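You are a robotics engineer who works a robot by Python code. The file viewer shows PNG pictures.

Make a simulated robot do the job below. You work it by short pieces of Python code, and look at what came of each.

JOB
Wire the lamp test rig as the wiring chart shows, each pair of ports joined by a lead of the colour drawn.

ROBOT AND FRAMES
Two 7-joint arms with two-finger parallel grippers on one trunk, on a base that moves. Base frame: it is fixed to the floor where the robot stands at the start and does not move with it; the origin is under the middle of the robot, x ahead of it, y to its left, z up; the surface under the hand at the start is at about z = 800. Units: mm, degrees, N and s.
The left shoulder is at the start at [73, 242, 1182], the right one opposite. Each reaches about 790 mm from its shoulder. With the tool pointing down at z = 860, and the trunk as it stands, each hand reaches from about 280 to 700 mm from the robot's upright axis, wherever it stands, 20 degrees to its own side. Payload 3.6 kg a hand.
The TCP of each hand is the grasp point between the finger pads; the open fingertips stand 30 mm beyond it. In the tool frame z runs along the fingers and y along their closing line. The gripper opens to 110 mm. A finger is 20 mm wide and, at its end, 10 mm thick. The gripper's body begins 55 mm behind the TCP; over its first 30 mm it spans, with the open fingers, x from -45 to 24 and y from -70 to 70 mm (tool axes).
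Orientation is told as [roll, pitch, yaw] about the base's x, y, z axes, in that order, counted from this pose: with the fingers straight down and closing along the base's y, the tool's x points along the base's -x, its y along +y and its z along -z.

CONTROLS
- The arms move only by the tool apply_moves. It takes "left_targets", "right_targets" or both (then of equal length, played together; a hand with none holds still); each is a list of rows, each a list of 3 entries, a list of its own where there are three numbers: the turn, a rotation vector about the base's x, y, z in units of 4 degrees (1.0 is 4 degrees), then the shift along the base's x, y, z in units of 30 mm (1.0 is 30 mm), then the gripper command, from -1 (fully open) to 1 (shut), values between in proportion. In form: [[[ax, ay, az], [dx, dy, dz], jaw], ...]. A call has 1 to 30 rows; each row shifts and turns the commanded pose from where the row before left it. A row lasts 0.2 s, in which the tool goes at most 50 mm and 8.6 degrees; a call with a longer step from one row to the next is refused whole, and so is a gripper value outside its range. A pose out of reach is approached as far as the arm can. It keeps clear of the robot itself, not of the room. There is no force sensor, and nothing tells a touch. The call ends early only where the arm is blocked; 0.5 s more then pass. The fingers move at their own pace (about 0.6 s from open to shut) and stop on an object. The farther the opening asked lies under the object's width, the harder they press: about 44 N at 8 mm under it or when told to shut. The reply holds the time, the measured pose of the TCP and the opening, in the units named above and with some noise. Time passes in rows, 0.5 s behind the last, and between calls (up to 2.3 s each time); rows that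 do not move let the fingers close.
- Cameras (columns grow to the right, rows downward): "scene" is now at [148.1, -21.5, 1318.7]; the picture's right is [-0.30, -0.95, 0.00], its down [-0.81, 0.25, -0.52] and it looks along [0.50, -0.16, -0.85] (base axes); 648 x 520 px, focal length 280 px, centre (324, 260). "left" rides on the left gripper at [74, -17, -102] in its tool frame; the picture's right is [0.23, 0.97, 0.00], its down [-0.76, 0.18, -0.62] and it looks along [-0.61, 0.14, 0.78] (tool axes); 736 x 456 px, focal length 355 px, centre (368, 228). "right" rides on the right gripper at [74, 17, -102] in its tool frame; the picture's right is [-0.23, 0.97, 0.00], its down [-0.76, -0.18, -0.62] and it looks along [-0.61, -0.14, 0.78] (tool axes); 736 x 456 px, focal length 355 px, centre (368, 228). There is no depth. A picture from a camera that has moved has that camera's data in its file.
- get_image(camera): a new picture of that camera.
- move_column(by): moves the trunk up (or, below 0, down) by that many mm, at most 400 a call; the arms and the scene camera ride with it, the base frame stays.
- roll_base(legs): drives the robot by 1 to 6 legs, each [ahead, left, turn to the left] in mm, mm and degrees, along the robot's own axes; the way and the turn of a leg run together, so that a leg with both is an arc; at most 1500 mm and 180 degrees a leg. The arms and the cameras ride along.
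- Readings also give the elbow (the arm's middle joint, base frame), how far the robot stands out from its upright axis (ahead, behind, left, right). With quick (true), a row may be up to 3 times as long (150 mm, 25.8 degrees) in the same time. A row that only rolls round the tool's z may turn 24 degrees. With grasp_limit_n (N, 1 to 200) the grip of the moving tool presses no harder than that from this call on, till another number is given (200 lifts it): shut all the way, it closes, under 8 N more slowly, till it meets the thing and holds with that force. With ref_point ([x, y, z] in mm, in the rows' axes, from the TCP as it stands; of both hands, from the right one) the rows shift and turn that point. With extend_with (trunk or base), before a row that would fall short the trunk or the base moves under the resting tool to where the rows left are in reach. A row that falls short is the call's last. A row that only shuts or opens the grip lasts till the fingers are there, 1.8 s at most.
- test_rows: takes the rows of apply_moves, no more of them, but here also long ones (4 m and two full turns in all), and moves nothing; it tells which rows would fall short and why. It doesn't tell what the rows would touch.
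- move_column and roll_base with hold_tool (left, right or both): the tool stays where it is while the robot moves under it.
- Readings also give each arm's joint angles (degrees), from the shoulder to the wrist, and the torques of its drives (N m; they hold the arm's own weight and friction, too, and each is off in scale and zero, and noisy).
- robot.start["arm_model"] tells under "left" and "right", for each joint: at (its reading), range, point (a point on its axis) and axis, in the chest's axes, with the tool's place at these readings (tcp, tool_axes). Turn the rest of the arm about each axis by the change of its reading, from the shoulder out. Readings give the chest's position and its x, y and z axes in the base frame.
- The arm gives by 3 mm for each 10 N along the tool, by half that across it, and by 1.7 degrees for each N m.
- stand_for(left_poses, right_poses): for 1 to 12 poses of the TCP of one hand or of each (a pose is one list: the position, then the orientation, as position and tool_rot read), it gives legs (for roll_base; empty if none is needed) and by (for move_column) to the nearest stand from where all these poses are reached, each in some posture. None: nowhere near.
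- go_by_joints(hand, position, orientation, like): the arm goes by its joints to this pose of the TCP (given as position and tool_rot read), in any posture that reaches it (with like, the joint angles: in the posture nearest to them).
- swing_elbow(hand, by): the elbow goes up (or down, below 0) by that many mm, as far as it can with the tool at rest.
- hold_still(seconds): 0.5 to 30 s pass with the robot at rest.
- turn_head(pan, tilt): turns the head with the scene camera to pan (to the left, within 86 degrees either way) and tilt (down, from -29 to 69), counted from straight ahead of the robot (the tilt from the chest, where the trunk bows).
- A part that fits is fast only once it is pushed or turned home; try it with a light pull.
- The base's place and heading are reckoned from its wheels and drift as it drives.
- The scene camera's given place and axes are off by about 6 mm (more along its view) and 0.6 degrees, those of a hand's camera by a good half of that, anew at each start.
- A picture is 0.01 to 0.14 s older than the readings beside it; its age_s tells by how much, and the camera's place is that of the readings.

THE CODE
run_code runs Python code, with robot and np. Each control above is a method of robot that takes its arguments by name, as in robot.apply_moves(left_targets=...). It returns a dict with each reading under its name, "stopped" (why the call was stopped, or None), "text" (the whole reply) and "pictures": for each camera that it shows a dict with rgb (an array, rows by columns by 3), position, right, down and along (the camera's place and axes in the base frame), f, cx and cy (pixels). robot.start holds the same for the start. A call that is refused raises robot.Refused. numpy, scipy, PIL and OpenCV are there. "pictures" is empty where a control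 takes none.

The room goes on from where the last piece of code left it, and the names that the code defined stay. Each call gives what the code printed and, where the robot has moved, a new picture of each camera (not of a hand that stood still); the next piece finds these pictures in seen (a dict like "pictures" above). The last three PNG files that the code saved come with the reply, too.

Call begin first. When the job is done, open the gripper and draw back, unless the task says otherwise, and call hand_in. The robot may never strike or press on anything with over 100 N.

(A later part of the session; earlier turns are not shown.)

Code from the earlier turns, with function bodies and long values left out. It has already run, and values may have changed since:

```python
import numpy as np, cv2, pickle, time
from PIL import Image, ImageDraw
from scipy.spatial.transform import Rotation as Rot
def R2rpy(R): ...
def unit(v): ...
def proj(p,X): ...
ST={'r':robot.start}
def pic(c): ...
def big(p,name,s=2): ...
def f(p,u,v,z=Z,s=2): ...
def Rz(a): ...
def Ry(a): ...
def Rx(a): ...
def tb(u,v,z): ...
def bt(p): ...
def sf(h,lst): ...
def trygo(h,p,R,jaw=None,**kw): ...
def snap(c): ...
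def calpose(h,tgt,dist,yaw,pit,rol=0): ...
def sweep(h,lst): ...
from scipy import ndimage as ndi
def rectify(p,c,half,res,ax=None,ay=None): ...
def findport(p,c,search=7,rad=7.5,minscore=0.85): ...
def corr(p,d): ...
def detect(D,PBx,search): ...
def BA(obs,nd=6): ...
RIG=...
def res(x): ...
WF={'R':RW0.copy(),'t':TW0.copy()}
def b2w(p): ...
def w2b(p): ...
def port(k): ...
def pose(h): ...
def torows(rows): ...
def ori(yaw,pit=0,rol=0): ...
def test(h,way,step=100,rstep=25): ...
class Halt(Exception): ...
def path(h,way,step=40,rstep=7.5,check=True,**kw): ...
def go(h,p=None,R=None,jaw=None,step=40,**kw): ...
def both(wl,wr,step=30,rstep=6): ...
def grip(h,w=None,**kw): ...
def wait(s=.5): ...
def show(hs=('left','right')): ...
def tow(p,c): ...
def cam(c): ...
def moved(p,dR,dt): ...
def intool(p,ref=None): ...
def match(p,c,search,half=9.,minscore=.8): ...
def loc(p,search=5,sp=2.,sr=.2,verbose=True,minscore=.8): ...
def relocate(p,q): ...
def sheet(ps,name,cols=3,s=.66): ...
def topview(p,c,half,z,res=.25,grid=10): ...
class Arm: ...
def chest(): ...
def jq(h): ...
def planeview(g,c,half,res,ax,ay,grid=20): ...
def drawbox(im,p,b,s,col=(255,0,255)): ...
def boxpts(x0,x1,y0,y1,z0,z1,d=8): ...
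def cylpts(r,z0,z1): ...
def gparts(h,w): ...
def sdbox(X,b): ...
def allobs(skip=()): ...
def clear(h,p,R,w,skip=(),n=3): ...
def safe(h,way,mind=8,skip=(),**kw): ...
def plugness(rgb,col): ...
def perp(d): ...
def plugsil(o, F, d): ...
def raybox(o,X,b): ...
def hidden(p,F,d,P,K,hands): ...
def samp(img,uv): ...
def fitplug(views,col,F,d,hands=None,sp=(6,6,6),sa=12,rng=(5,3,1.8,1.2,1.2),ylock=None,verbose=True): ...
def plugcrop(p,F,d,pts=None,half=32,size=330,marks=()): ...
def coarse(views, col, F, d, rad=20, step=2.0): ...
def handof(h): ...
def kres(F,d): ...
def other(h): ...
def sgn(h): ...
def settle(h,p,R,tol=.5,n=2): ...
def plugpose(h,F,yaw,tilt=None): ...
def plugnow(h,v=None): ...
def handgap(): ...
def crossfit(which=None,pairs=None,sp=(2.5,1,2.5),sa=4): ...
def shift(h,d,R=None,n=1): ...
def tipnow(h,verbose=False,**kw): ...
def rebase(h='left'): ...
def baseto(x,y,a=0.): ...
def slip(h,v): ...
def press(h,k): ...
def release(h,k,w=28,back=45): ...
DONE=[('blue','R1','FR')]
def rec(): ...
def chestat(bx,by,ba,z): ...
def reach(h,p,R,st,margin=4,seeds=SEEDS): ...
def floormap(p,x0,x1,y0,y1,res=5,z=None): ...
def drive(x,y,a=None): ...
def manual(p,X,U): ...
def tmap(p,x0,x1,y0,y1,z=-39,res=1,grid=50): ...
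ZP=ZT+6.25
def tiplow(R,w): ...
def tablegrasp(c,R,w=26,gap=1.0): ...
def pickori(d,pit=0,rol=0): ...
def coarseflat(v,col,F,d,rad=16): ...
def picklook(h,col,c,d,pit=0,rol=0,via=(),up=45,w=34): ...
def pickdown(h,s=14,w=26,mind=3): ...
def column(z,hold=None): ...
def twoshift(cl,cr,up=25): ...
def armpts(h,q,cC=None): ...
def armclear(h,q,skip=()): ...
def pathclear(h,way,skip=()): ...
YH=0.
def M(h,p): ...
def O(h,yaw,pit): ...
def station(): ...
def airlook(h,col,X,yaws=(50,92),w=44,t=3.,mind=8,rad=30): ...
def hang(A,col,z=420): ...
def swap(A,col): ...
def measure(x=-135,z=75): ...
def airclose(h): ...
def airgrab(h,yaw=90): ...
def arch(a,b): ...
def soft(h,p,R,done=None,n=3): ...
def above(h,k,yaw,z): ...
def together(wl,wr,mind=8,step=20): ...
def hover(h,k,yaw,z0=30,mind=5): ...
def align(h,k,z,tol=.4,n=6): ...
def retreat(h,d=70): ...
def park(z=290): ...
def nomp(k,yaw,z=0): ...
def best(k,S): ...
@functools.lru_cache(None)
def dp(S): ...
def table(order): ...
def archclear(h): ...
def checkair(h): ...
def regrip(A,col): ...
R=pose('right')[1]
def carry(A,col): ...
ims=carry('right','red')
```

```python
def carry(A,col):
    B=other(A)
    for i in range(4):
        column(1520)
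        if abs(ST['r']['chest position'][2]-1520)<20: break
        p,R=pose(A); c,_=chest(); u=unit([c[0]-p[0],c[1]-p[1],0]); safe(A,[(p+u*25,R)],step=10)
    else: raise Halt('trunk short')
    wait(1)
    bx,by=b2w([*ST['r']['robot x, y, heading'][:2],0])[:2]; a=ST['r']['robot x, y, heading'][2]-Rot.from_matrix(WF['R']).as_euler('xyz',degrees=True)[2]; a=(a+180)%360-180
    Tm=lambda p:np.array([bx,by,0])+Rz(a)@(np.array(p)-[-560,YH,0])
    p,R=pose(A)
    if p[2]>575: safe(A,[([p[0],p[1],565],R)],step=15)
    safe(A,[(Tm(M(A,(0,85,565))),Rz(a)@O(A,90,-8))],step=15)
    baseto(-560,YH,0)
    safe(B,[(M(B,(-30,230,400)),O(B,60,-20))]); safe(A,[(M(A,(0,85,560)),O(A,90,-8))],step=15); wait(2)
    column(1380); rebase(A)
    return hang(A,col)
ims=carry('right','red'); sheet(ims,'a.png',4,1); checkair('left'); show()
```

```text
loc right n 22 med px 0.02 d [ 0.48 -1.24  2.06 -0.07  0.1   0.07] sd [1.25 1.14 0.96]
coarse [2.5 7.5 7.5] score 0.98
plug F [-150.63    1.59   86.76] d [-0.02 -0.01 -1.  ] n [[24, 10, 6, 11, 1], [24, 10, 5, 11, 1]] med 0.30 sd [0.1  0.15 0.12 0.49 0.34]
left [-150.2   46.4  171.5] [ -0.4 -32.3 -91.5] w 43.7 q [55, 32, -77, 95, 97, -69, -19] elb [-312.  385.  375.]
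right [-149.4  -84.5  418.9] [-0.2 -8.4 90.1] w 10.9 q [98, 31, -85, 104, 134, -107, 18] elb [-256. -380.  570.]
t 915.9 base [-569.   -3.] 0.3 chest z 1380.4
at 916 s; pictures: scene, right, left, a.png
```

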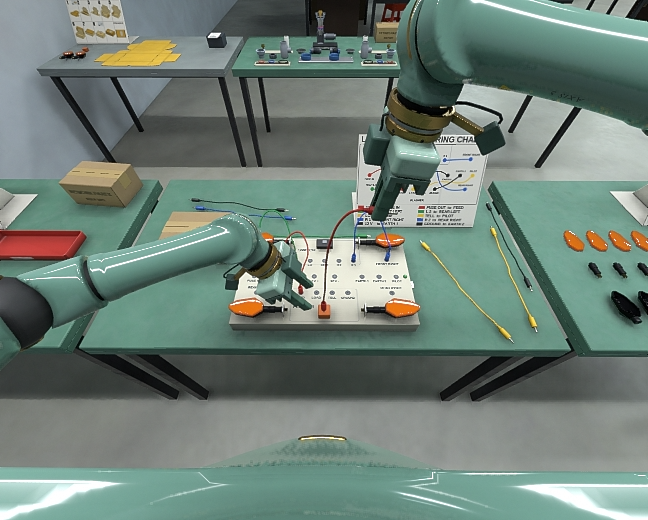

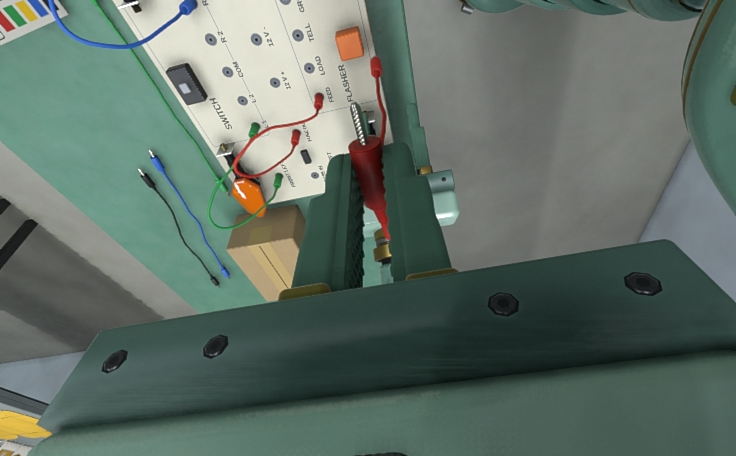

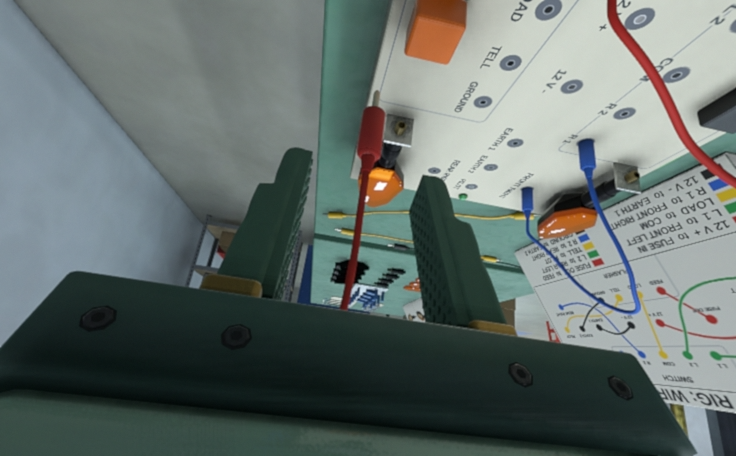

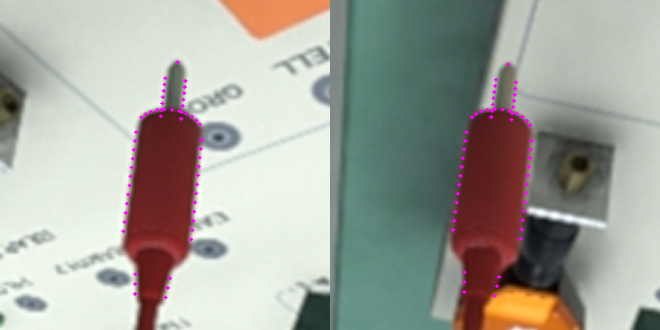

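```python
measure.__defaults__=(-145,75)
ims=regrip('right','red'); sheet(ims,'a.png',4,1)
```

```text
before closing [-1.61  0.32  2.19]
width 10.8
coarse [ 2.5 -5.  -5. ] score 0.99
plug F [-151.17  -13.86   92.06] d [ 0.01  0.17 -0.99] n [[24, 6, 6, 11, 0], [24, 5, 6, 2, 0]] med 0.12 sd [0.11 0.14 0.16 0.44 0.36]
before closing [2.12 0.51 0.61]
width 10.3
loc left n 15 med px 0.04 d [ 0.2   1.32 -0.51  0.04 -0.09 -0.09] sd [0.14 0.2  0.23]
loc right n 21 med px 0.04 d [-1.3   1.02 -0.19 -0.01 -0.01 -0.2 ] sd [0.12 0.15 0.15]
plug F [ 6.93  0.32 37.48] d [0.52 0.   0.85] n [[0, 10, 3, 11, 1], [10, 12, 4, 11, 1]] med 0.16 sd [0.07 0.08 0.07 0.31 0.35]
left tip [15.37  0.34 51.31] theta 31.4
plug F [ 9.73  0.58 38.35] d [0.55 0.   0.83] n [[3, 10, 3, 11, 1], [8, 12, 3, 11, 1]] med 0.25 sd [0.07 0.07 0.09 0.3  0.51]
right tip [18.66  0.64 51.86] theta 33.5
at 946 s; pictures: scene, right, left, a.png
```

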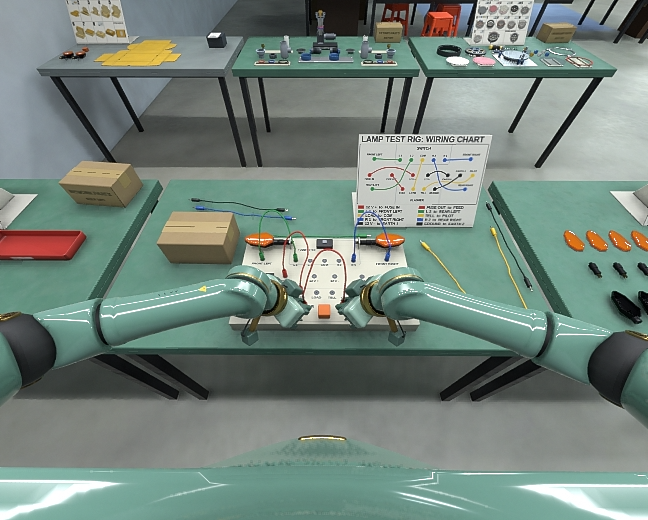

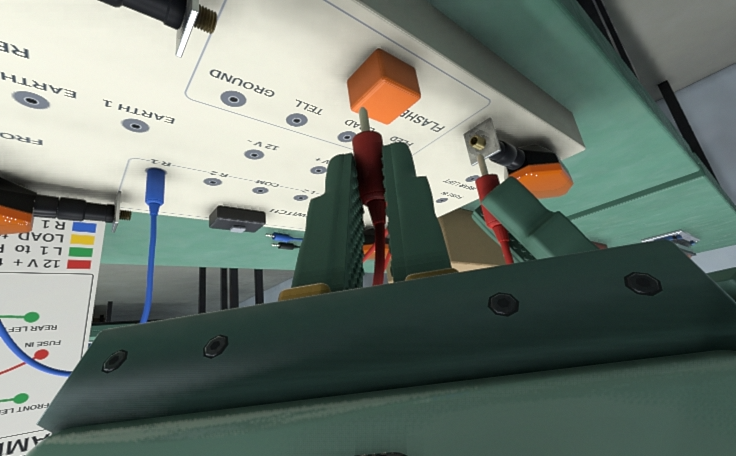

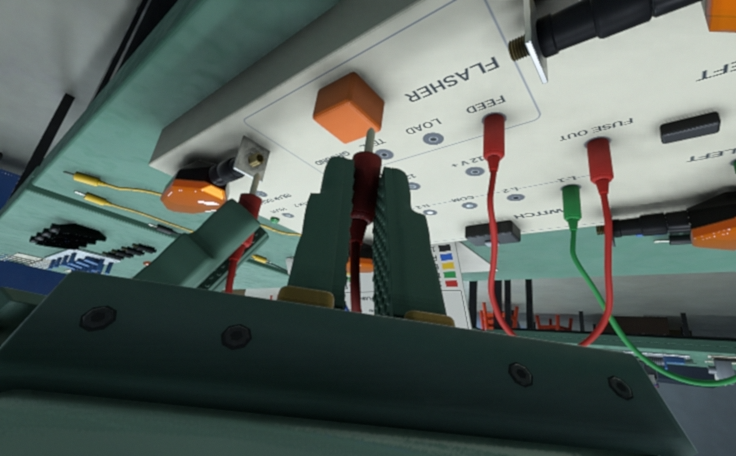

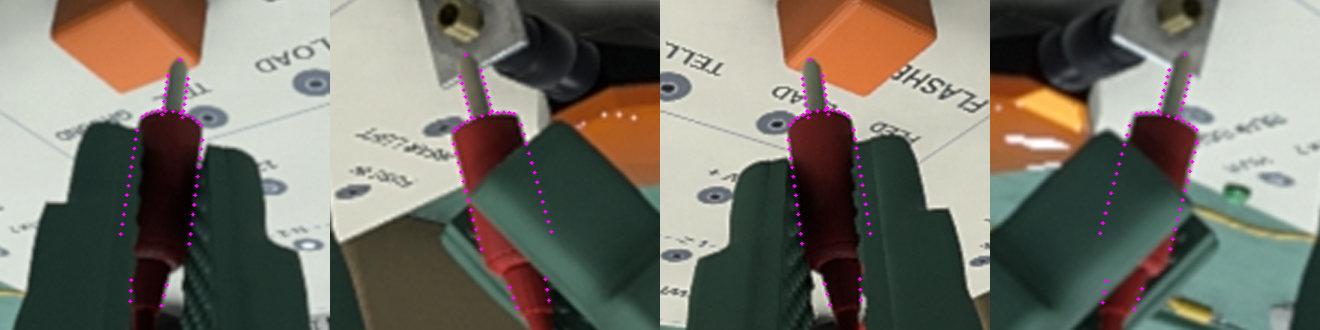

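```python
def lift(z=215):
    together([plugpose('left',[-150,YH+60,z],-50)],[plugpose('right',[-150,YH-60,z],50)])
def softpath(h,way):
    p,R=pose(h); w=(999,)
    for p1,R1 in way:
        rv=Rot.from_matrix(R1@R.T).as_rotvec()
        for t in np.linspace(0,1,9)[1:]: w=min(w,soft(h,p+(p1-p)*t,Rot.from_rotvec(rv*t).as_matrix()@R)[0])
        p,R=p1,R1
    return w
lift(); baseto(-480,105); rebase()
YL,YR=-40,75
wl=[above('left','FIN',YL,215),plugpose('left',[5,205,75],YL)]; wr=[above('right','VP',YR,215),plugpose('right',[5,25,65],YR)]
print(softpath('left',wl),softpath('right',wr))
together(wl,wr)
ims=hover('right','VP',YR); sheet(ims,'a.png',4,1)
```

```text
loc left n 20 med px 0.03 d [-0.27  0.95  0.1   0.04 -0.07 -0.12] sd [0.61 0.38 0.52]
(41, 'finger', 'L1-FL') (38, 'finger', 'FOUT-FEED')
clear at seat [(30.9, 'finger', 'plugFEED'), (47.5, 'body', 'plugR1'), (49.2, 'cam', 'stemRR')] [(31, 'body', 'R1-FR'), (37, 'finger', 'FOUT-FEED'), (39, 'body', 'FOUT-FEED')]
 align VP tries 3 err [-0.36 -0.13  0.85] tilt [-0.09  0.14] n 17 sd [0.07 0.06 0.05]
at 957 s; pictures: scene, right, left, a.png
```

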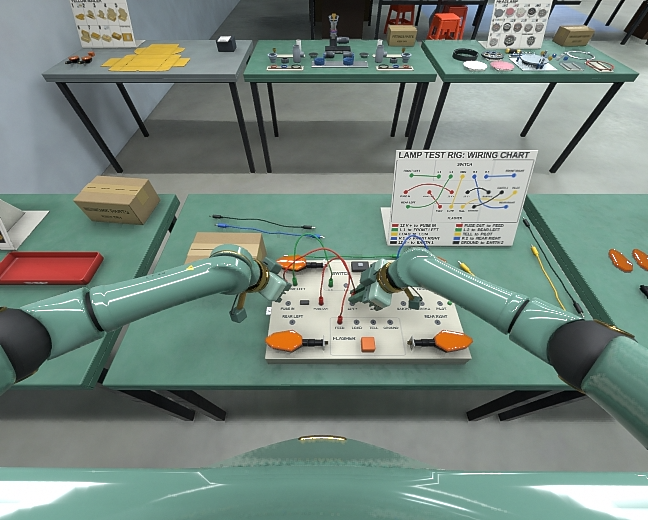

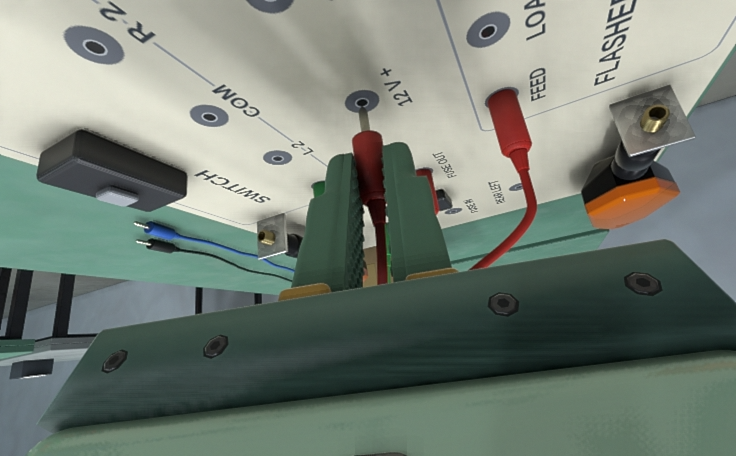

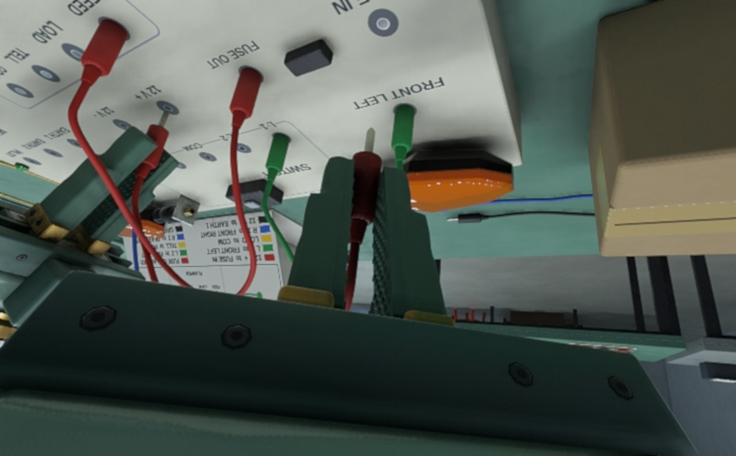

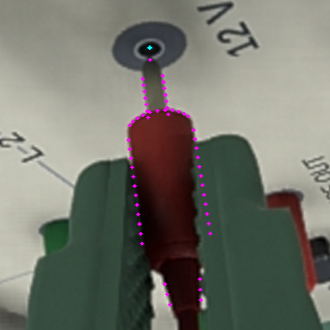

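```python
ims=press('right','VP')[-1:]; ims+=release('right','VP',w=24); retreat('right',90)
ims+=hover('left','FIN',YL); sheet(ims,'a.png',4,1)
```

```text
cmd -3.2 tip [ 0.17 -0.51 -2.34] n 17
  cmd -9.2 tip [ 0.2   0.24 -8.18] n 18
  cmd -21.5 tip [  0.27   0.41 -16.31] n 16
  cmd -23.5 tip [  0.28   0.42 -16.31] n 16
  cmd -15.3 tip [  0.26   0.35 -16.28] n 16
  cmd -20.3 tip [  0.25   0.39 -16.27] n 16
plug F [ 0.1  29.97 -0.82] d [ 0.01  0.01 -1.  ] n [[24, 2, 6, 11, 1], [24, 0, 6, 10, 0]] med 0.20 sd [0.09 0.19 0.18 0.64 0.32]
clear at seat [(6.9, 'finger', 'fuse'), (25.2, 'body', 'lampRL'), (28.1, 'cam', 'lampRL')] [(47, 'finger', 'L1-FL'), (63, 'finger', 'FOUT-FEED'), (64, 'body', 'L1-FL')]
 align FIN tries 4 err [ 0.25 -0.23  0.24] tilt [-0.06 -0.08] n 12 sd [0.1  0.08 0.11]
at 974 s; pictures: scene, right, left, a.png
```

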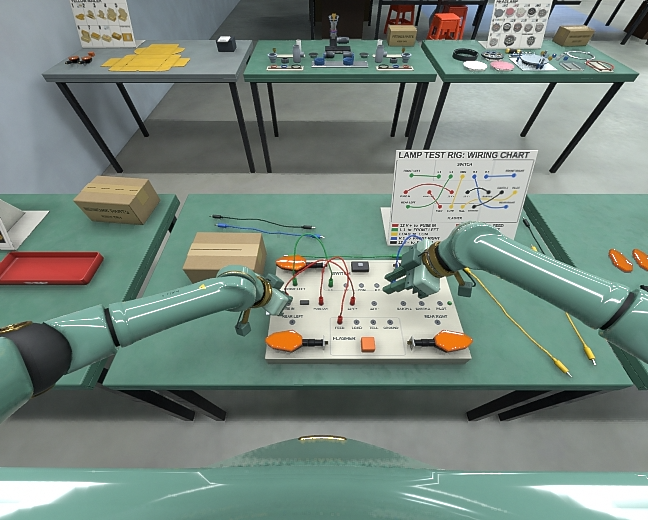

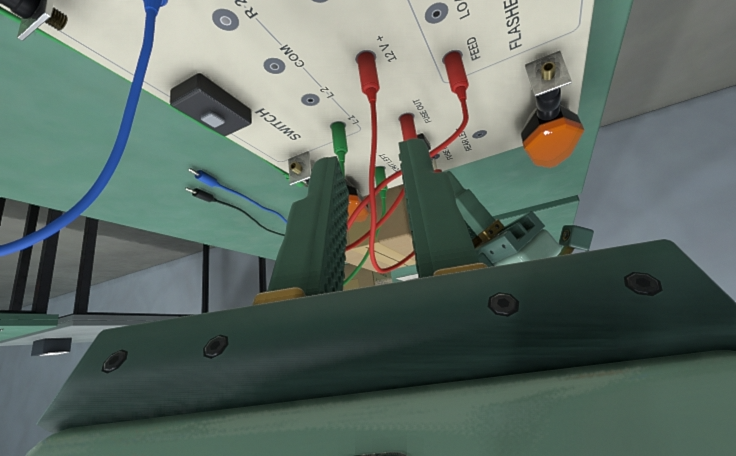

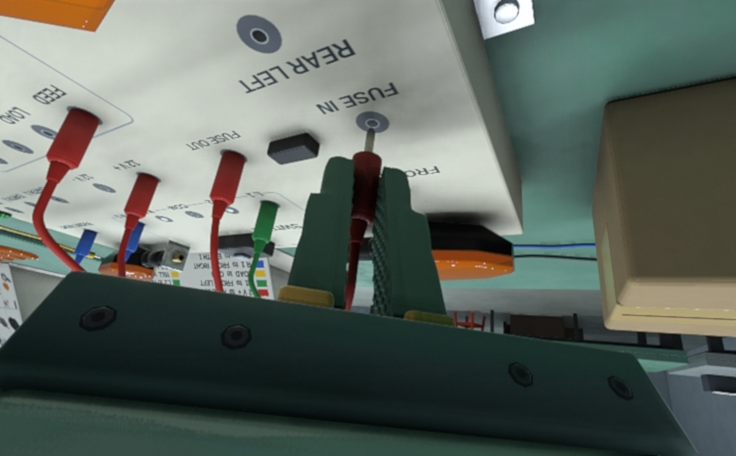

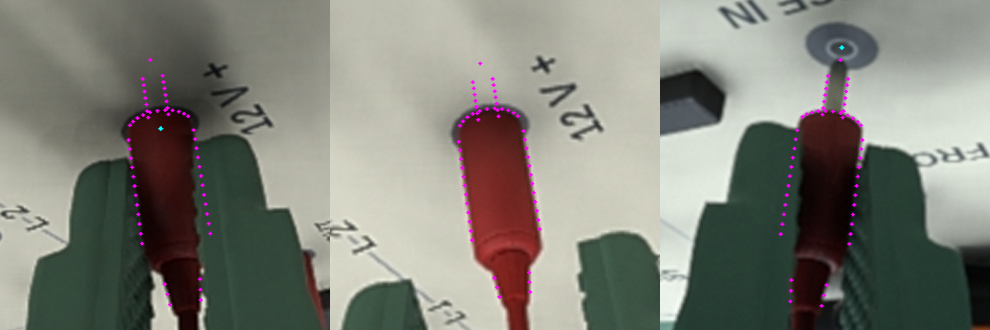

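```python
ims=press('left','FIN')[-1:]; ims+=release('left','FIN',w=24); retreat('left',70)
DONE.append(('red','FIN','VP')); park(); 
def overlay(v,s=2,box=None):
    im=cv2.resize(v['rgb'],None,fx=s,fy=s,interpolation=cv2.INTER_CUBIC)
    for c,a,b in DONE:
        for u in (proj(v,arch(a,b))+.5)*s: cv2.circle(im,tuple(u.astype(int).tolist()),1,(255,0,255),-1)
    if box: im=im[box[1]*s:box[3]*s,box[0]*s:box[2]*s]
    return im
a=loc(cam('right')); b=loc(cam('left'))
sheet([overlay(a,2,(100,0,560,300))[::-1,::-1],overlay(cam('scene'),4,(250,210,480,360))],'b.png',2,.8); sheet(ims,'a.png',4,1)
```

```text
cmd -3.2 tip [-0.55  0.64 -2.43] n 8
  cmd -9.2 tip [-0.49  0.59 -7.51] n 8
  cmd -21.5 tip [ -0.48   0.67 -15.45] n 7
  cmd -23.5 tip [ -0.36   0.55 -15.51] n 7
  cmd -14.5 tip [ -0.53   0.68 -15.5 ] n 7
  cmd -19.5 tip [ -0.4    0.56 -15.52] n 7
plug F [  0.13 205.04  -0.64] d [ 0.    0.01 -1.  ] n [[24, 4, 6, 11, 1], [23, 2, 6, 5, 1]] med 0.21 sd [0.19 0.13 0.19 0.57 0.82]
loc right n 31 med px 0.04 d [-0.92 -0.42  0.47  0.03 -0.02  0.06] sd [0.47 0.36 0.29]
loc left n 14 med px 0.03 d [ 1.08 -0.29 -0.44  0.03 -0.02  0.04] sd [0.76 0.5  0.77]
at 989 s; pictures: scene, right, left, b.png, a.png
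```

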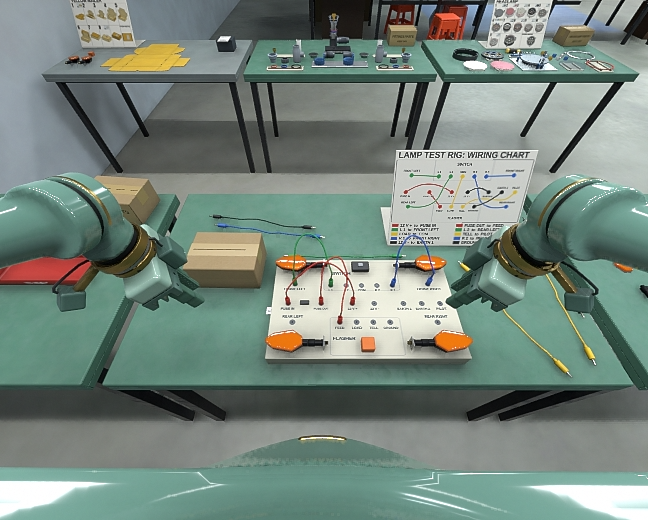

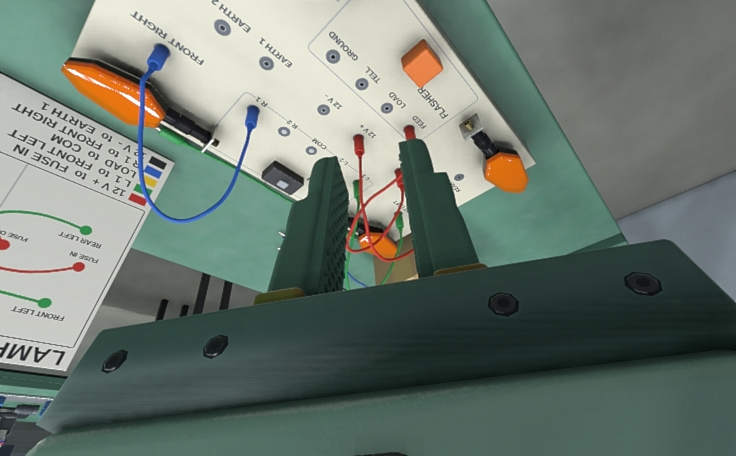

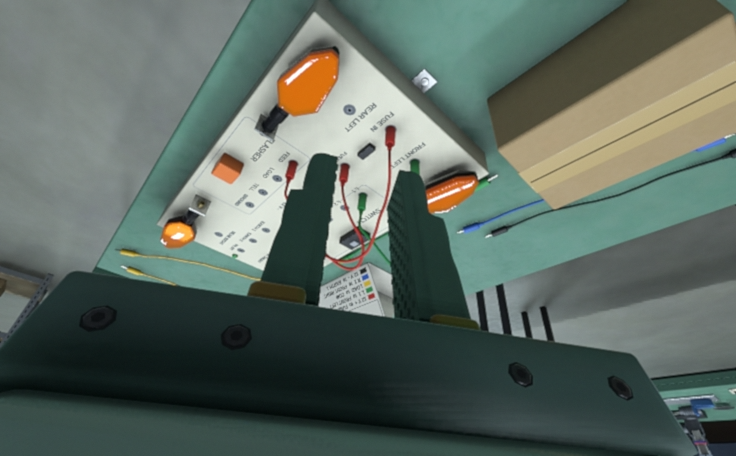

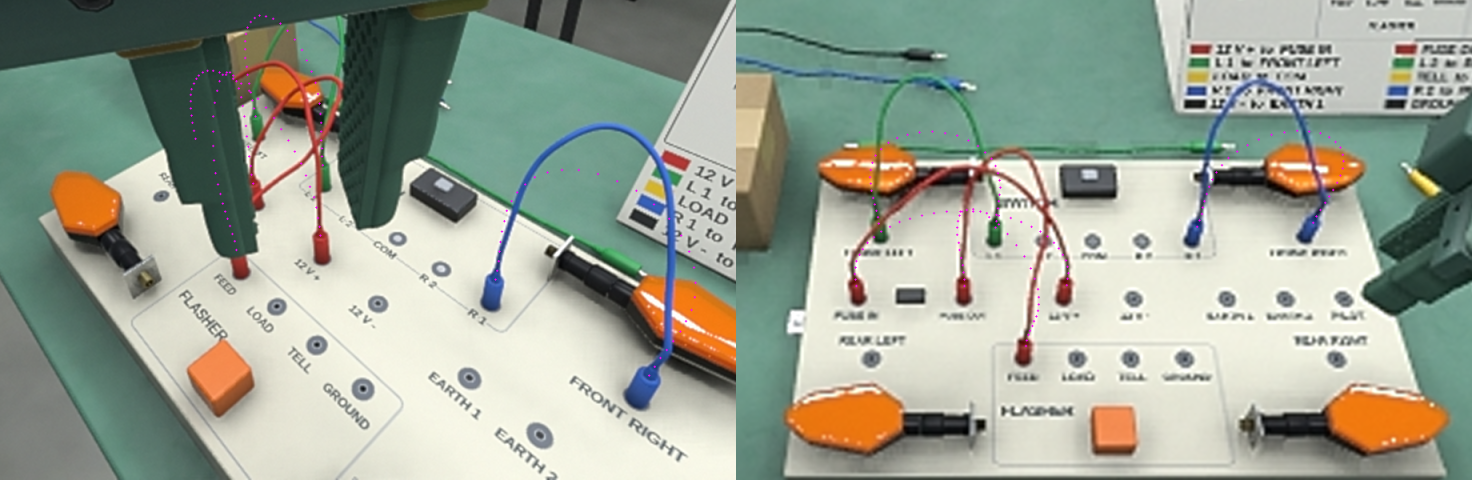

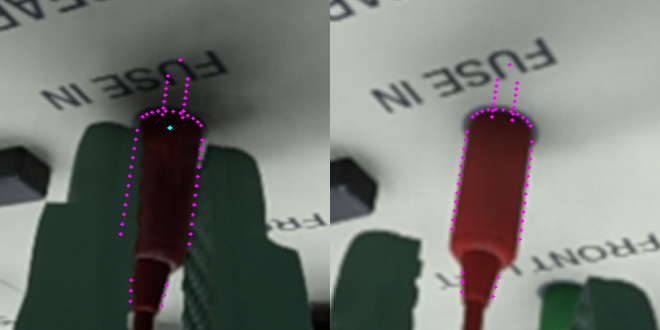

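```python
baseto(-392,70); column(1190,'both'); rebase('right'); 
R=pickori(np.array([0,1.,0]),0,-6); print(clear('left',tablegrasp(np.array([193,208,ZP]),R,22),R,22))
ims=[picklook('left','green',(193,210),(-.05,1),rol=-6,via=[([100,280,280],ori(-80,0)),([215,215,250],ori(-88,0,-6))])]
sheet(ims,'a.png',4,1); show('left'); print(archclear('left'),armclear('left',jq('left')))
```

```text
loc right n 33 med px 0.04 d [-0.2  -1.23  0.82  0.05  0.01 -0.05] sd [0.46 0.29 0.33]
[(1.8, 'finger', 'table'), (3.1, 'body', 'lampFL'), (17.0, 'cam', 'box')]
coarse 0.80 [ 3.5 -2.5  0. ]
plug F [195.19 223.48 -38.74] d [-0.02  1.    0.07] n [[24, 7, 6, 6, 1]] med 0.28 sd [0.13 0.14 0.15 1.82 0.48]
left [197.  207.3  33.6] [ -6.3   0.1 -87.4] w 33.8 q [76, 14, -67, 54, 106, -117, -12] elb [-30. 361. 235.]
t 998.1 base [-394.   68.] -0.3 chest z 1188.8
92 (108.4, 'arm', 'box')
at 998 s; pictures: scene, right, left, a.png
```

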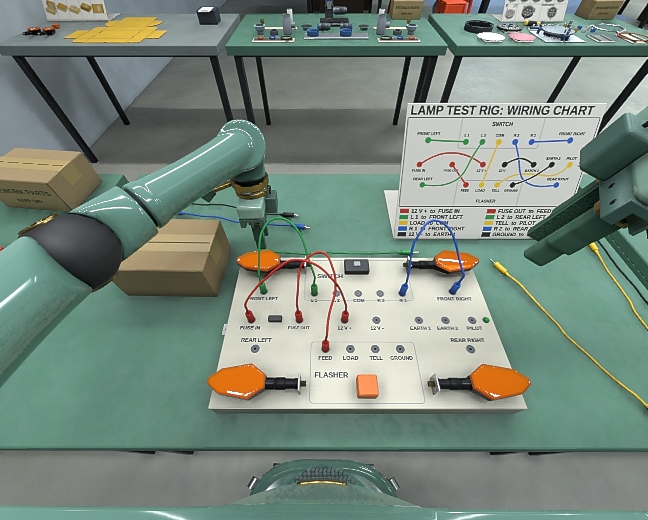

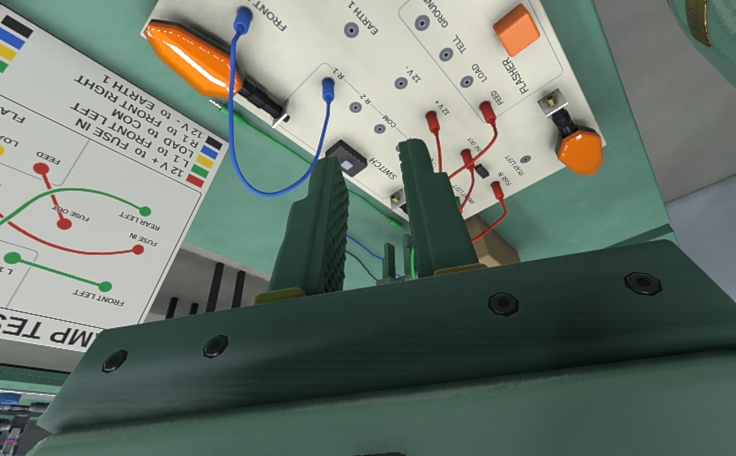

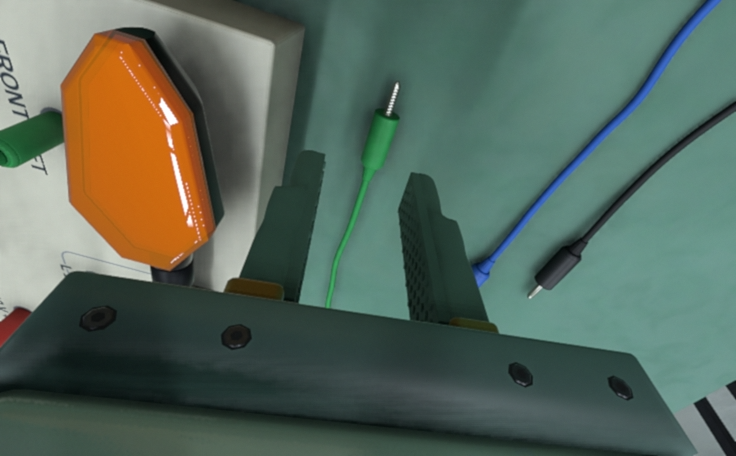

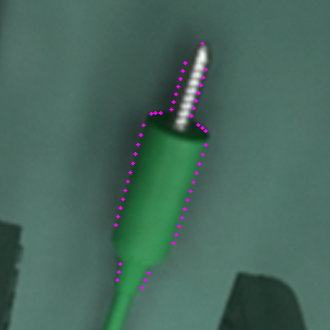

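```python
XH=-170.
def carry(A,col):
    B=other(A); XB=XH-410
    for i in range(4):
        column(1520)
        if abs(ST['r']['chest position'][2]-1520)<20: break
        p,R=pose(A); c,_=chest(); u=unit([c[0]-p[0],c[1]-p[1],0]); safe(A,[(p+u*25,R)],step=10)
    else: raise Halt('trunk short')
    wait(1)
    bx,by=b2w([*ST['r']['robot x, y, heading'][:2],0])[:2]; a=ST['r']['robot x, y, heading'][2]-Rot.from_matrix(WF['R']).as_euler('xyz',degrees=True)[2]; a=(a+180)%360-180
    Tm=lambda p:np.array([bx,by,0])+Rz(a)@(np.array(p)-[XB,YH,0])
    p,R=pose(A)
    if p[2]>575: safe(A,[([p[0],p[1],565],R)],step=15)
    safe(A,[(Tm(M(A,(0,85,565))),Rz(a)@O(A,90,-8))],step=15)
    if abs(a)>5: baseto(bx-60,by,a); baseto(bx-60,by,0)
    baseto(XB,YH,0)
    safe(B,[(M(B,(-30,230,400)),O(B,60,-20))]); safe(A,[(M(A,(0,85,560)),O(A,90,-8))],step=15); wait(2)
    column(1380); rebase(A)
    return hang(A,col)
ims=[pickdown('left',w=22)]
R=pose('left')[1]
safe('left',[([205,208,60],R,None,12),([215,200,200],R),([205,190,300],ori(-90,0))],step=18,mind=1)
ims+=carry('left','green'); sheet(ims,'a.png',4,1); checkair('right')
```

```text
[(3.5, 'body', 'lampFL'), (17.0, 'cam', 'box')]
miss [ 0.01  0.94 -0.42]
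width 10.9
loc left n 31 med px 0.03 d [ 0.66  1.28  0.48 -0.1  -0.05 -0.01] sd [1.21 0.8  0.85]
coarse [ 2.5 -5.   5. ] score 0.92
plug F [-170.23    0.67   81.68] d [-0.    0.02 -1.  ] n [[24, 8, 6, 11, 1], [24, 6, 6, 11, 1]] med 0.13 sd [0.09 0.14 0.12 0.49 0.32]
at 1042 s; pictures: scene, right, left, a.png
```

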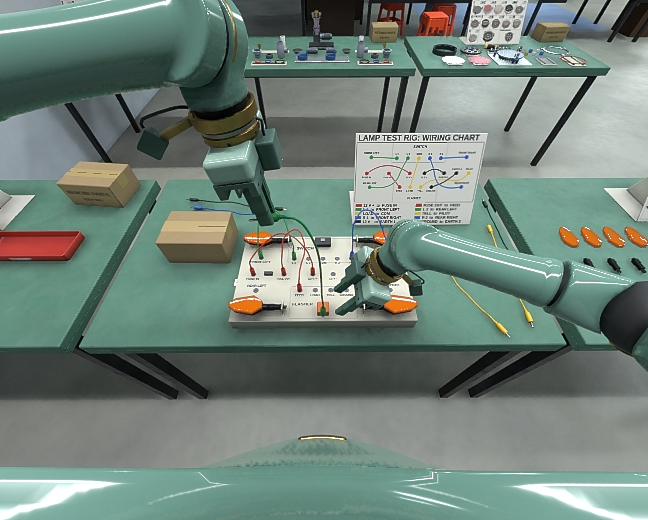

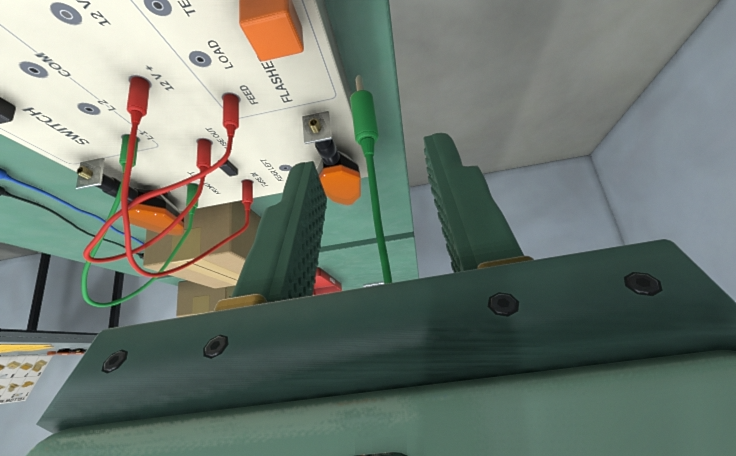

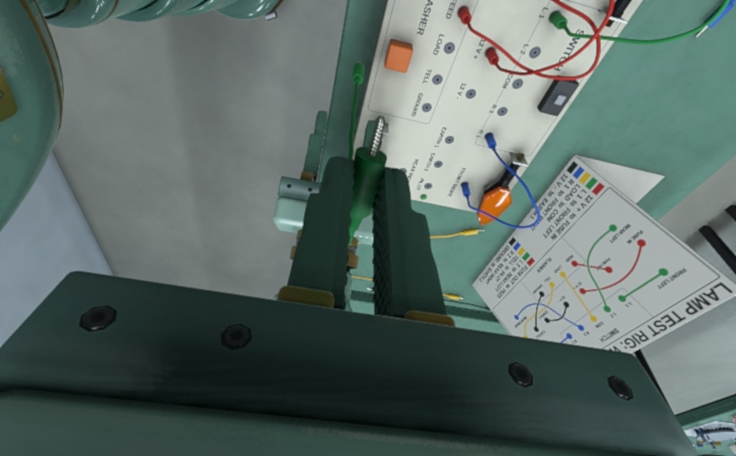

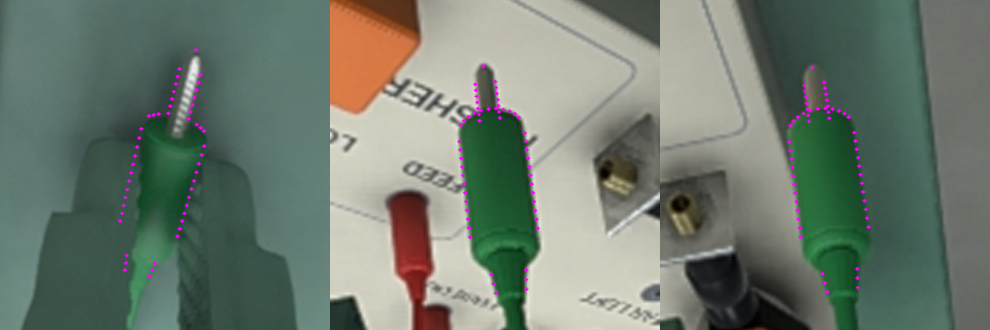

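```python
def carve(views,col,tol=3.,res=3.,box=(-130,170,-260,260,36,210)):
    g=[np.arange(box[2*i],box[2*i+1],res) for i in range(3)]; X=np.stack(np.meshgrid(*g,indexing='ij'),-1).reshape(-1,3)
    cnt=np.zeros(len(X),int)
    for v in views:
        m=plugness(v['rgb'],col)>(.75 if v['cam']!='scene' else .5)
        if col=='red': x=v['rgb'].astype(float); m&=(x[...,1]-x[...,2])<.18*x[...,0]
        dtm=ndi.distance_transform_edt(~m); uv=np.round(proj(v,X)).astype(int); H,W=m.shape
        ins=(uv[:,0]>=0)&(uv[:,0]<W)&(uv[:,1]>=0)&(uv[:,1]<H); dd=np.zeros(len(X)); dd[ins]=dtm[uv[ins,1],uv[ins,0]]
        dep=(X-v['position'])@v['along']; keep=ins&(dd*dep/v['f']<(tol if v['cam']=='scene' else tol*.4))
        X=X[keep]; 
    return X
vs=[loc(cam('right')),loc(cam('left')),loc(cam('scene'),search=8,sp=5,sr=.6)]
import matplotlib; matplotlib.use('Agg'); import matplotlib.pyplot as plt
fig,ax=plt.subplots(1,2,figsize=(12,5))
for col in('red','blue'):
    X=carve(vs if col=='red' else vs[1:],col,tol=4); ax[0].scatter(-X[:,1],X[:,0],c=X[:,2],s=4,vmin=30,vmax=190); ax[1].scatter(X[:,0],X[:,2],s=3,c=col)
for k,(x,y) in RIG.items(): ax[0].plot(-y,x,'k+'); ax[0].text(-y,x,k,fontsize=7)
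ax[0].set_aspect('equal');ax[1].set_aspect('equal'); plt.tight_layout(); plt.savefig('a.png',dpi=90); plt.close()
```

```text
loc right n 16 med px 0.05 d [ 0.47 -2.84  1.08  0.1   0.08 -0.02] sd [0.21 0.32 0.33]
loc left n 29 med px 0.02 d [ 0.14  0.37  1.84 -0.06  0.02  0.03] sd [0.85 0.67 0.66]
loc: too few 0
Traceback (most recent call last):
  File "code89", line 14, in <module>
    import matplotlib; matplotlib.use('Agg'); import matplotlib.pyplot as plt
    ^^^^^^^^^^^^^^^^^
ModuleNotFoundError: No module named 'matplotlib'
at 1042 s; pictures: none, as the robot has not moved
```

```python
def plot(clouds,name='a.png'):
    s=1.7; im=np.full((520,900+520,3),255,np.uint8)
    T=lambda x,y:(int((260-y)*s),int((170-x)*s)); S_=lambda x,z:(900+int((x+130)*s),int((260-z)*s))
    for k,(x,y) in RIG.items(): cv2.circle(im,T(x,y),10,(0,0,0)); cv2.putText(im,k,T(x-16,y+8),0,.4,(0,0,0))
    for x in(-55,0,58,100): cv2.line(im,S_(x,0),S_(x,200),(200,200,200)); cv2.putText(im,str(x),S_(x,-10),0,.4,(0,0,0))
    for z in(0,50,100,150): cv2.line(im,S_(-130,z),S_(170,z),(200,200,200))
    for X,c in clouds:
        for p in X[np.argsort(X[:,2])]:
            k=.35+.65*np.clip(p[2]/170,0,1); cv2.circle(im,T(p[0],p[1]),2,tuple(int(255-(255-a)*k) for a in c),-1); cv2.circle(im,S_(p[0],p[2]),1,c,-1)
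    Image.fromarray(im).save(name)
plot([(carve(vs,'red',tol=5),(220,0,0)),(carve(vs[1:],'blue',tol=4),(0,0,220)),(carve(vs,'green',tol=6),(0,150,0))])
```

```text
at 1042 s; pictures: a.png
```

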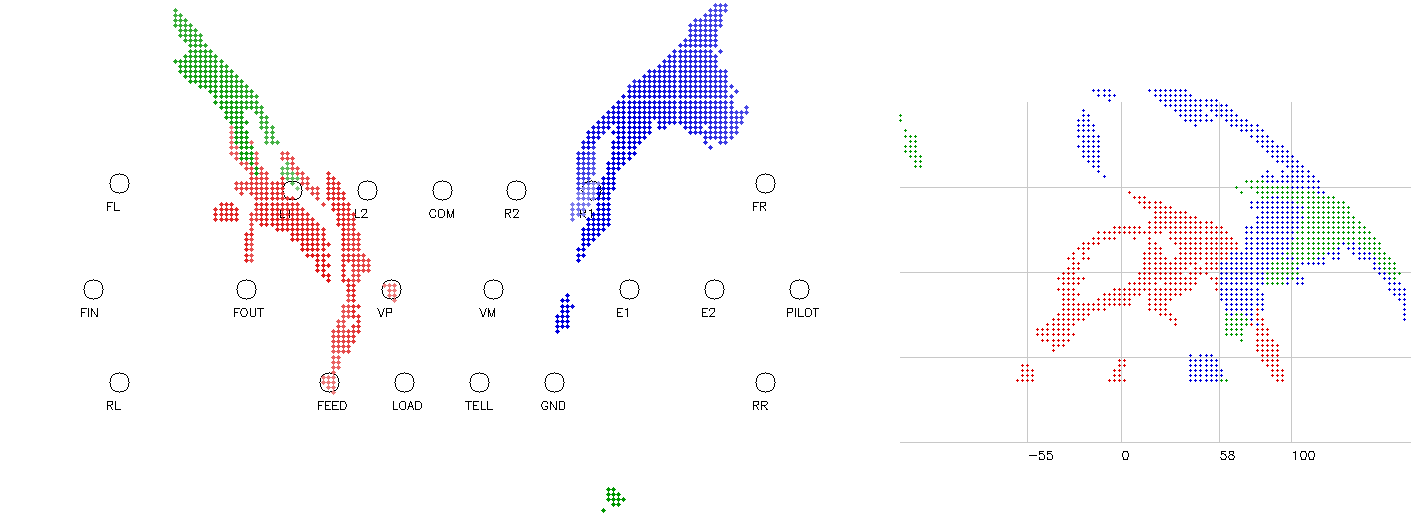

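```python
measure.__defaults__=(-150,75)
ims=regrip('left','green'); sheet(ims,'a.png',4,1)
```

```text
before closing [-0.29 -1.29 -0.99]
width 10.9
coarse [ 5.   5.  -2.5] score 0.90
plug F [-168.66   13.98   90.5 ] d [ 0.01 -0.15 -0.99] n [[24, 8, 6, 11, 1], [24, 6, 6, 11, 1]] med 0.26 sd [0.1  0.15 0.15 0.46 0.33]
before closing [0.36 0.76 1.53]
width 10.8
loc left n 13 med px 0.03 d [-0.06 -0.98  0.4  -0.11  0.01 -0.06] sd [0.15 0.21 0.24]
loc right n 20 med px 0.04 d [-0.   -1.26  0.16 -0.03  0.08 -0.08] sd [0.13 0.16 0.16]
plug F [ 7.71  0.55 35.27] d [0.54 0.01 0.84] n [[0, 10, 3, 11, 1], [6, 12, 3, 11, 1]] med 0.17 sd [0.07 0.08 0.08 0.29 0.39]
right tip [16.44  0.63 48.92] theta 32.6
plug F [ 8.87  0.27 36.33] d [ 0.54 -0.    0.84] n [[1, 10, 2, 11, 1], [7, 12, 3, 11, 1]] med 0.17 sd [0.07 0.08 0.08 0.33 0.39]
left tip [17.55  0.21 50.01] theta 32.4
at 1074 s; pictures: scene, right, left, a.png
```

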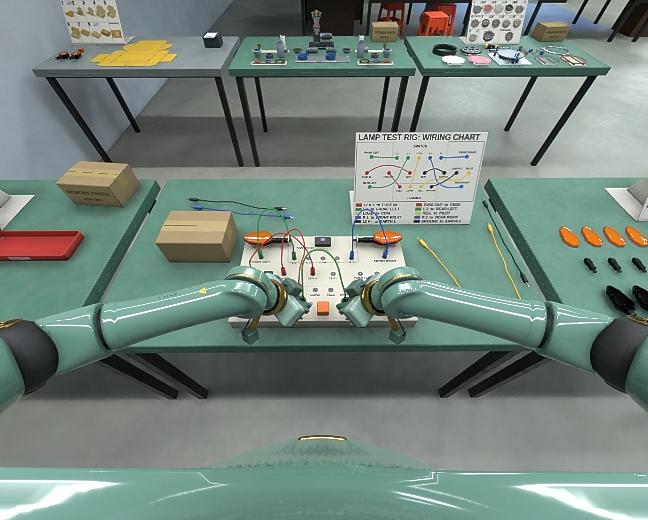

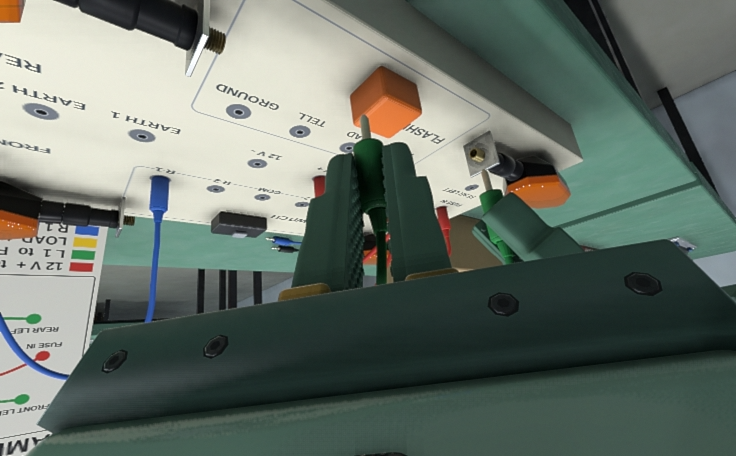

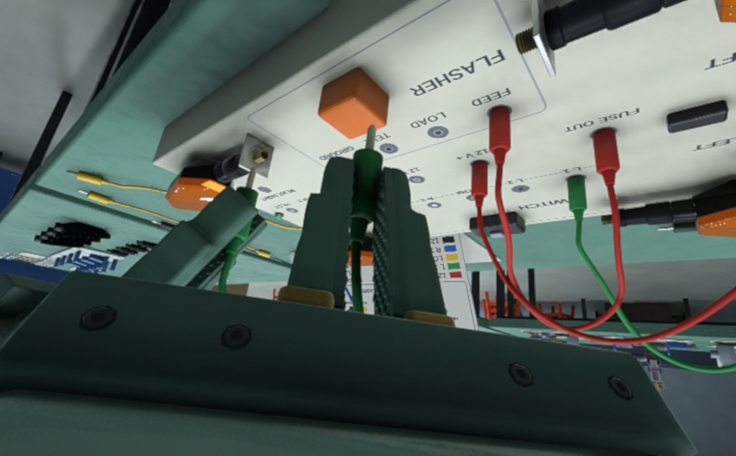

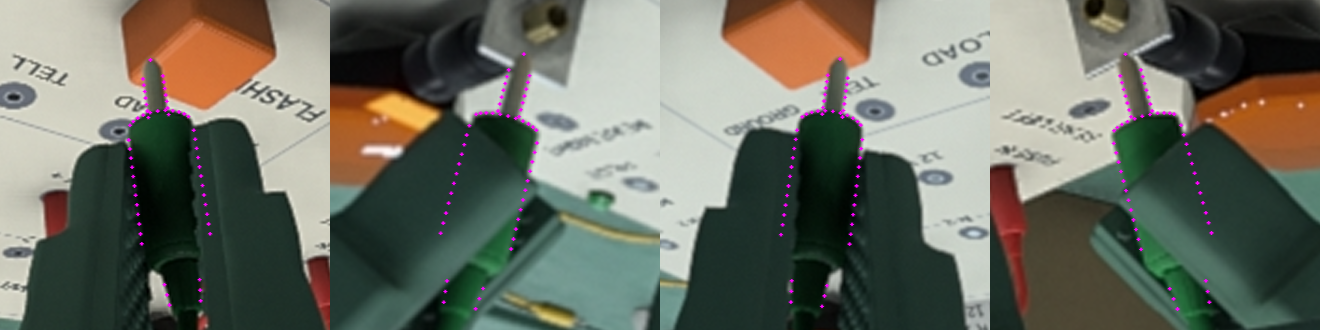

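```python
YL,YR=-88,135
st=(-405,125,0,1270)
print([reach('right',*above('right','L2',YR,z),st) for z in(0,200)],[reach('left',*above('left','RL',YL,z),st) for z in(0,200)])
print(clear('left',*above('left','RL',YL,0),24,skip=('rig','table')))
lift(); column(1270,'both'); baseto(*st[:2]); rebase()
wl=[plugpose('left',[-30,190,215],-70),plugpose('left',[-55,190,190],YL)]; wr=[plugpose('right',[40,40,215],95),plugpose('right',[70,35,190],YR)]
together(wl,wr); show(); print(handgap())
v=loc(cam('right')); big({'rgb':v['rgb'][::-1,::-1]},'a.png',1.5)
```

```text
[array([  60.29,   18.65,  -69.68,   59.54,  122.56, -102.86,  -69.45]), array([  79.39,   26.76,  -70.27,   78.85,  146.26, -117.93,  -42.54])] [array([ 47.98,  43.48, -78.71, 113.66,  79.79, -62.  ,  -7.02]), array([ 74.69,  47.88, -73.46, 131.03, 107.62, -79.95,  14.61])]
[(7.5, 'finger', 'lampRL'), (21.7, 'finger', 'plugFIN'), (22.8, 'body', 'lampRL')]
loc left n 13 med px 0.04 d [-2.11  0.61  1.05  0.06 -0.19 -0.12] sd [1.47 0.68 1.31]
left [-54.  201.6 224.6] [  0.2 -32.3 -88.2] w 10.8 q [66, 47, -66, 131, 107, -86, 16] elb [-141.  575.  321.]
right [ 79.3  26.  224.4] [ -0.1 -32.6 134.7] w 10.8 q [78, 24, -68, 73, 146, -122, -44] elb [ -78. -221.  348.]
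t 1086.8 base [-406.  123.] -0.9 chest z 1267.5
165.72095297994164
loc right n 4 med px 0.03 d [ 2.34 -1.41  1.05 -0.   -0.02 -0.02] sd [0.74 0.66 0.68]
at 1087 s; pictures: scene, right, left, a.png
```

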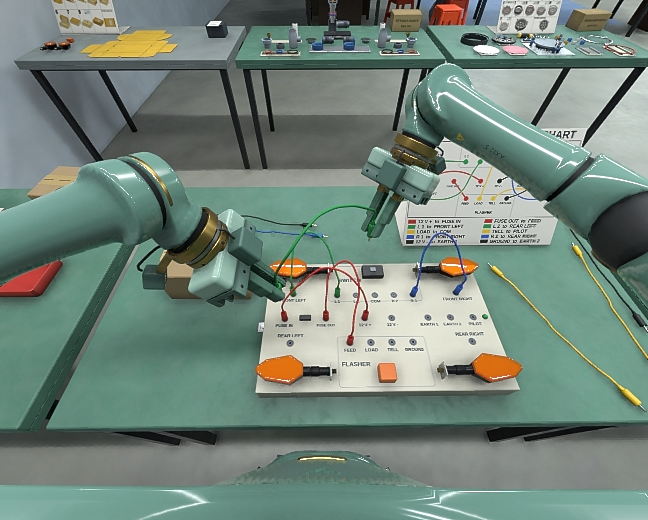

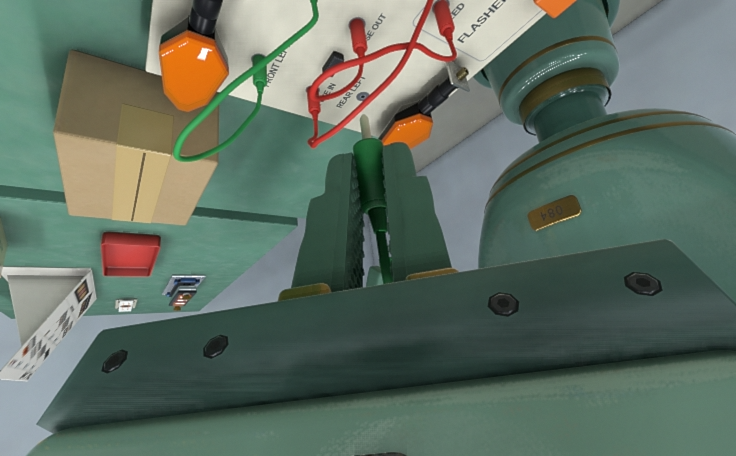

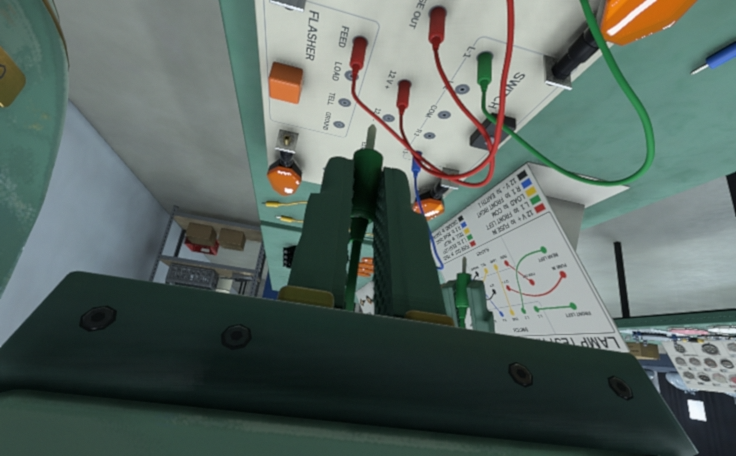

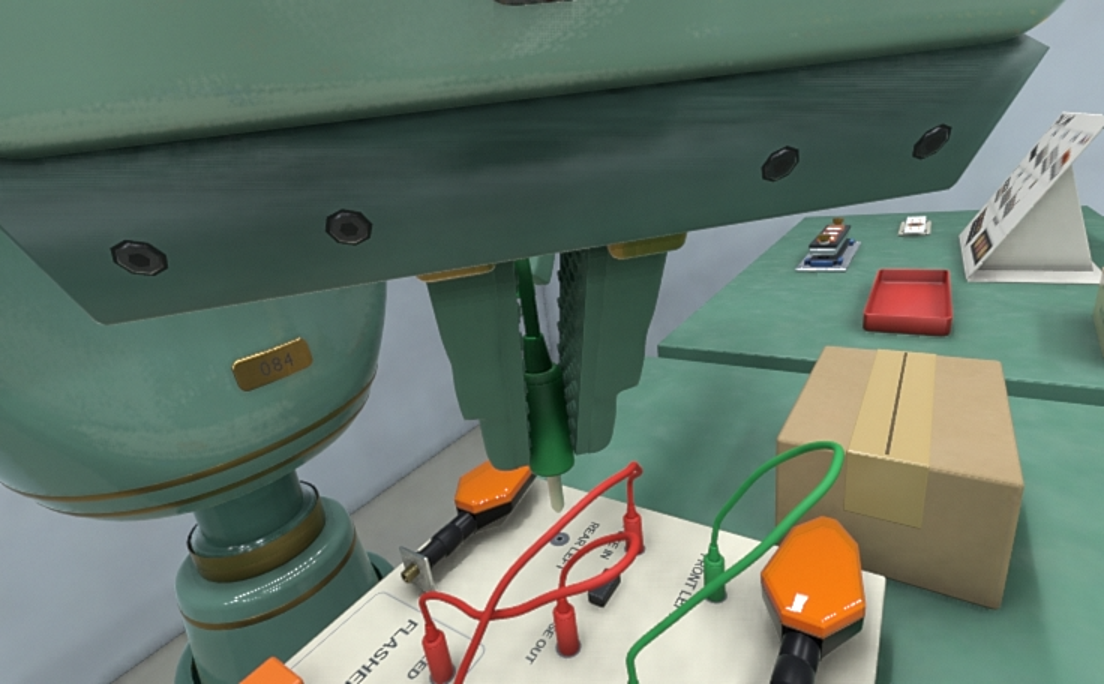

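```python
together([plugpose('left',[-58,190,120],YL)],[plugpose('right',[68,32,70],YR)],step=12)
ims=hover('right','L2',YR,z0=20); sheet(ims,'a.png',4,1); show('right'); print(archclear('right'))
```

```text
clear at seat [(12.0, 'finger', 'plugL1'), (22.3, 'finger', 'switch'), (26.1, 'finger', 'plugVP')] [(23, 'finger', 'L1-FL'), (33, 'finger', 'FIN-VP'), (36, 'body', 'R1-FR')]
 align L2 tries 6 err [ 0.32 -0.39  0.34] tilt [ 0.19 -0.  ] n 14 sd [0.06 0.07 0.07]
right [65.  34.9 53.3] [ -0.4 -32.3 135.4] w 10.8 q [60, 18, -65, 62, 122, -108, -65] elb [-103. -192.  256.]
t 1095.8 base [-406.  123.] -0.9 chest z 1267.5
34
at 1096 s; pictures: scene, right, left, a.png
```

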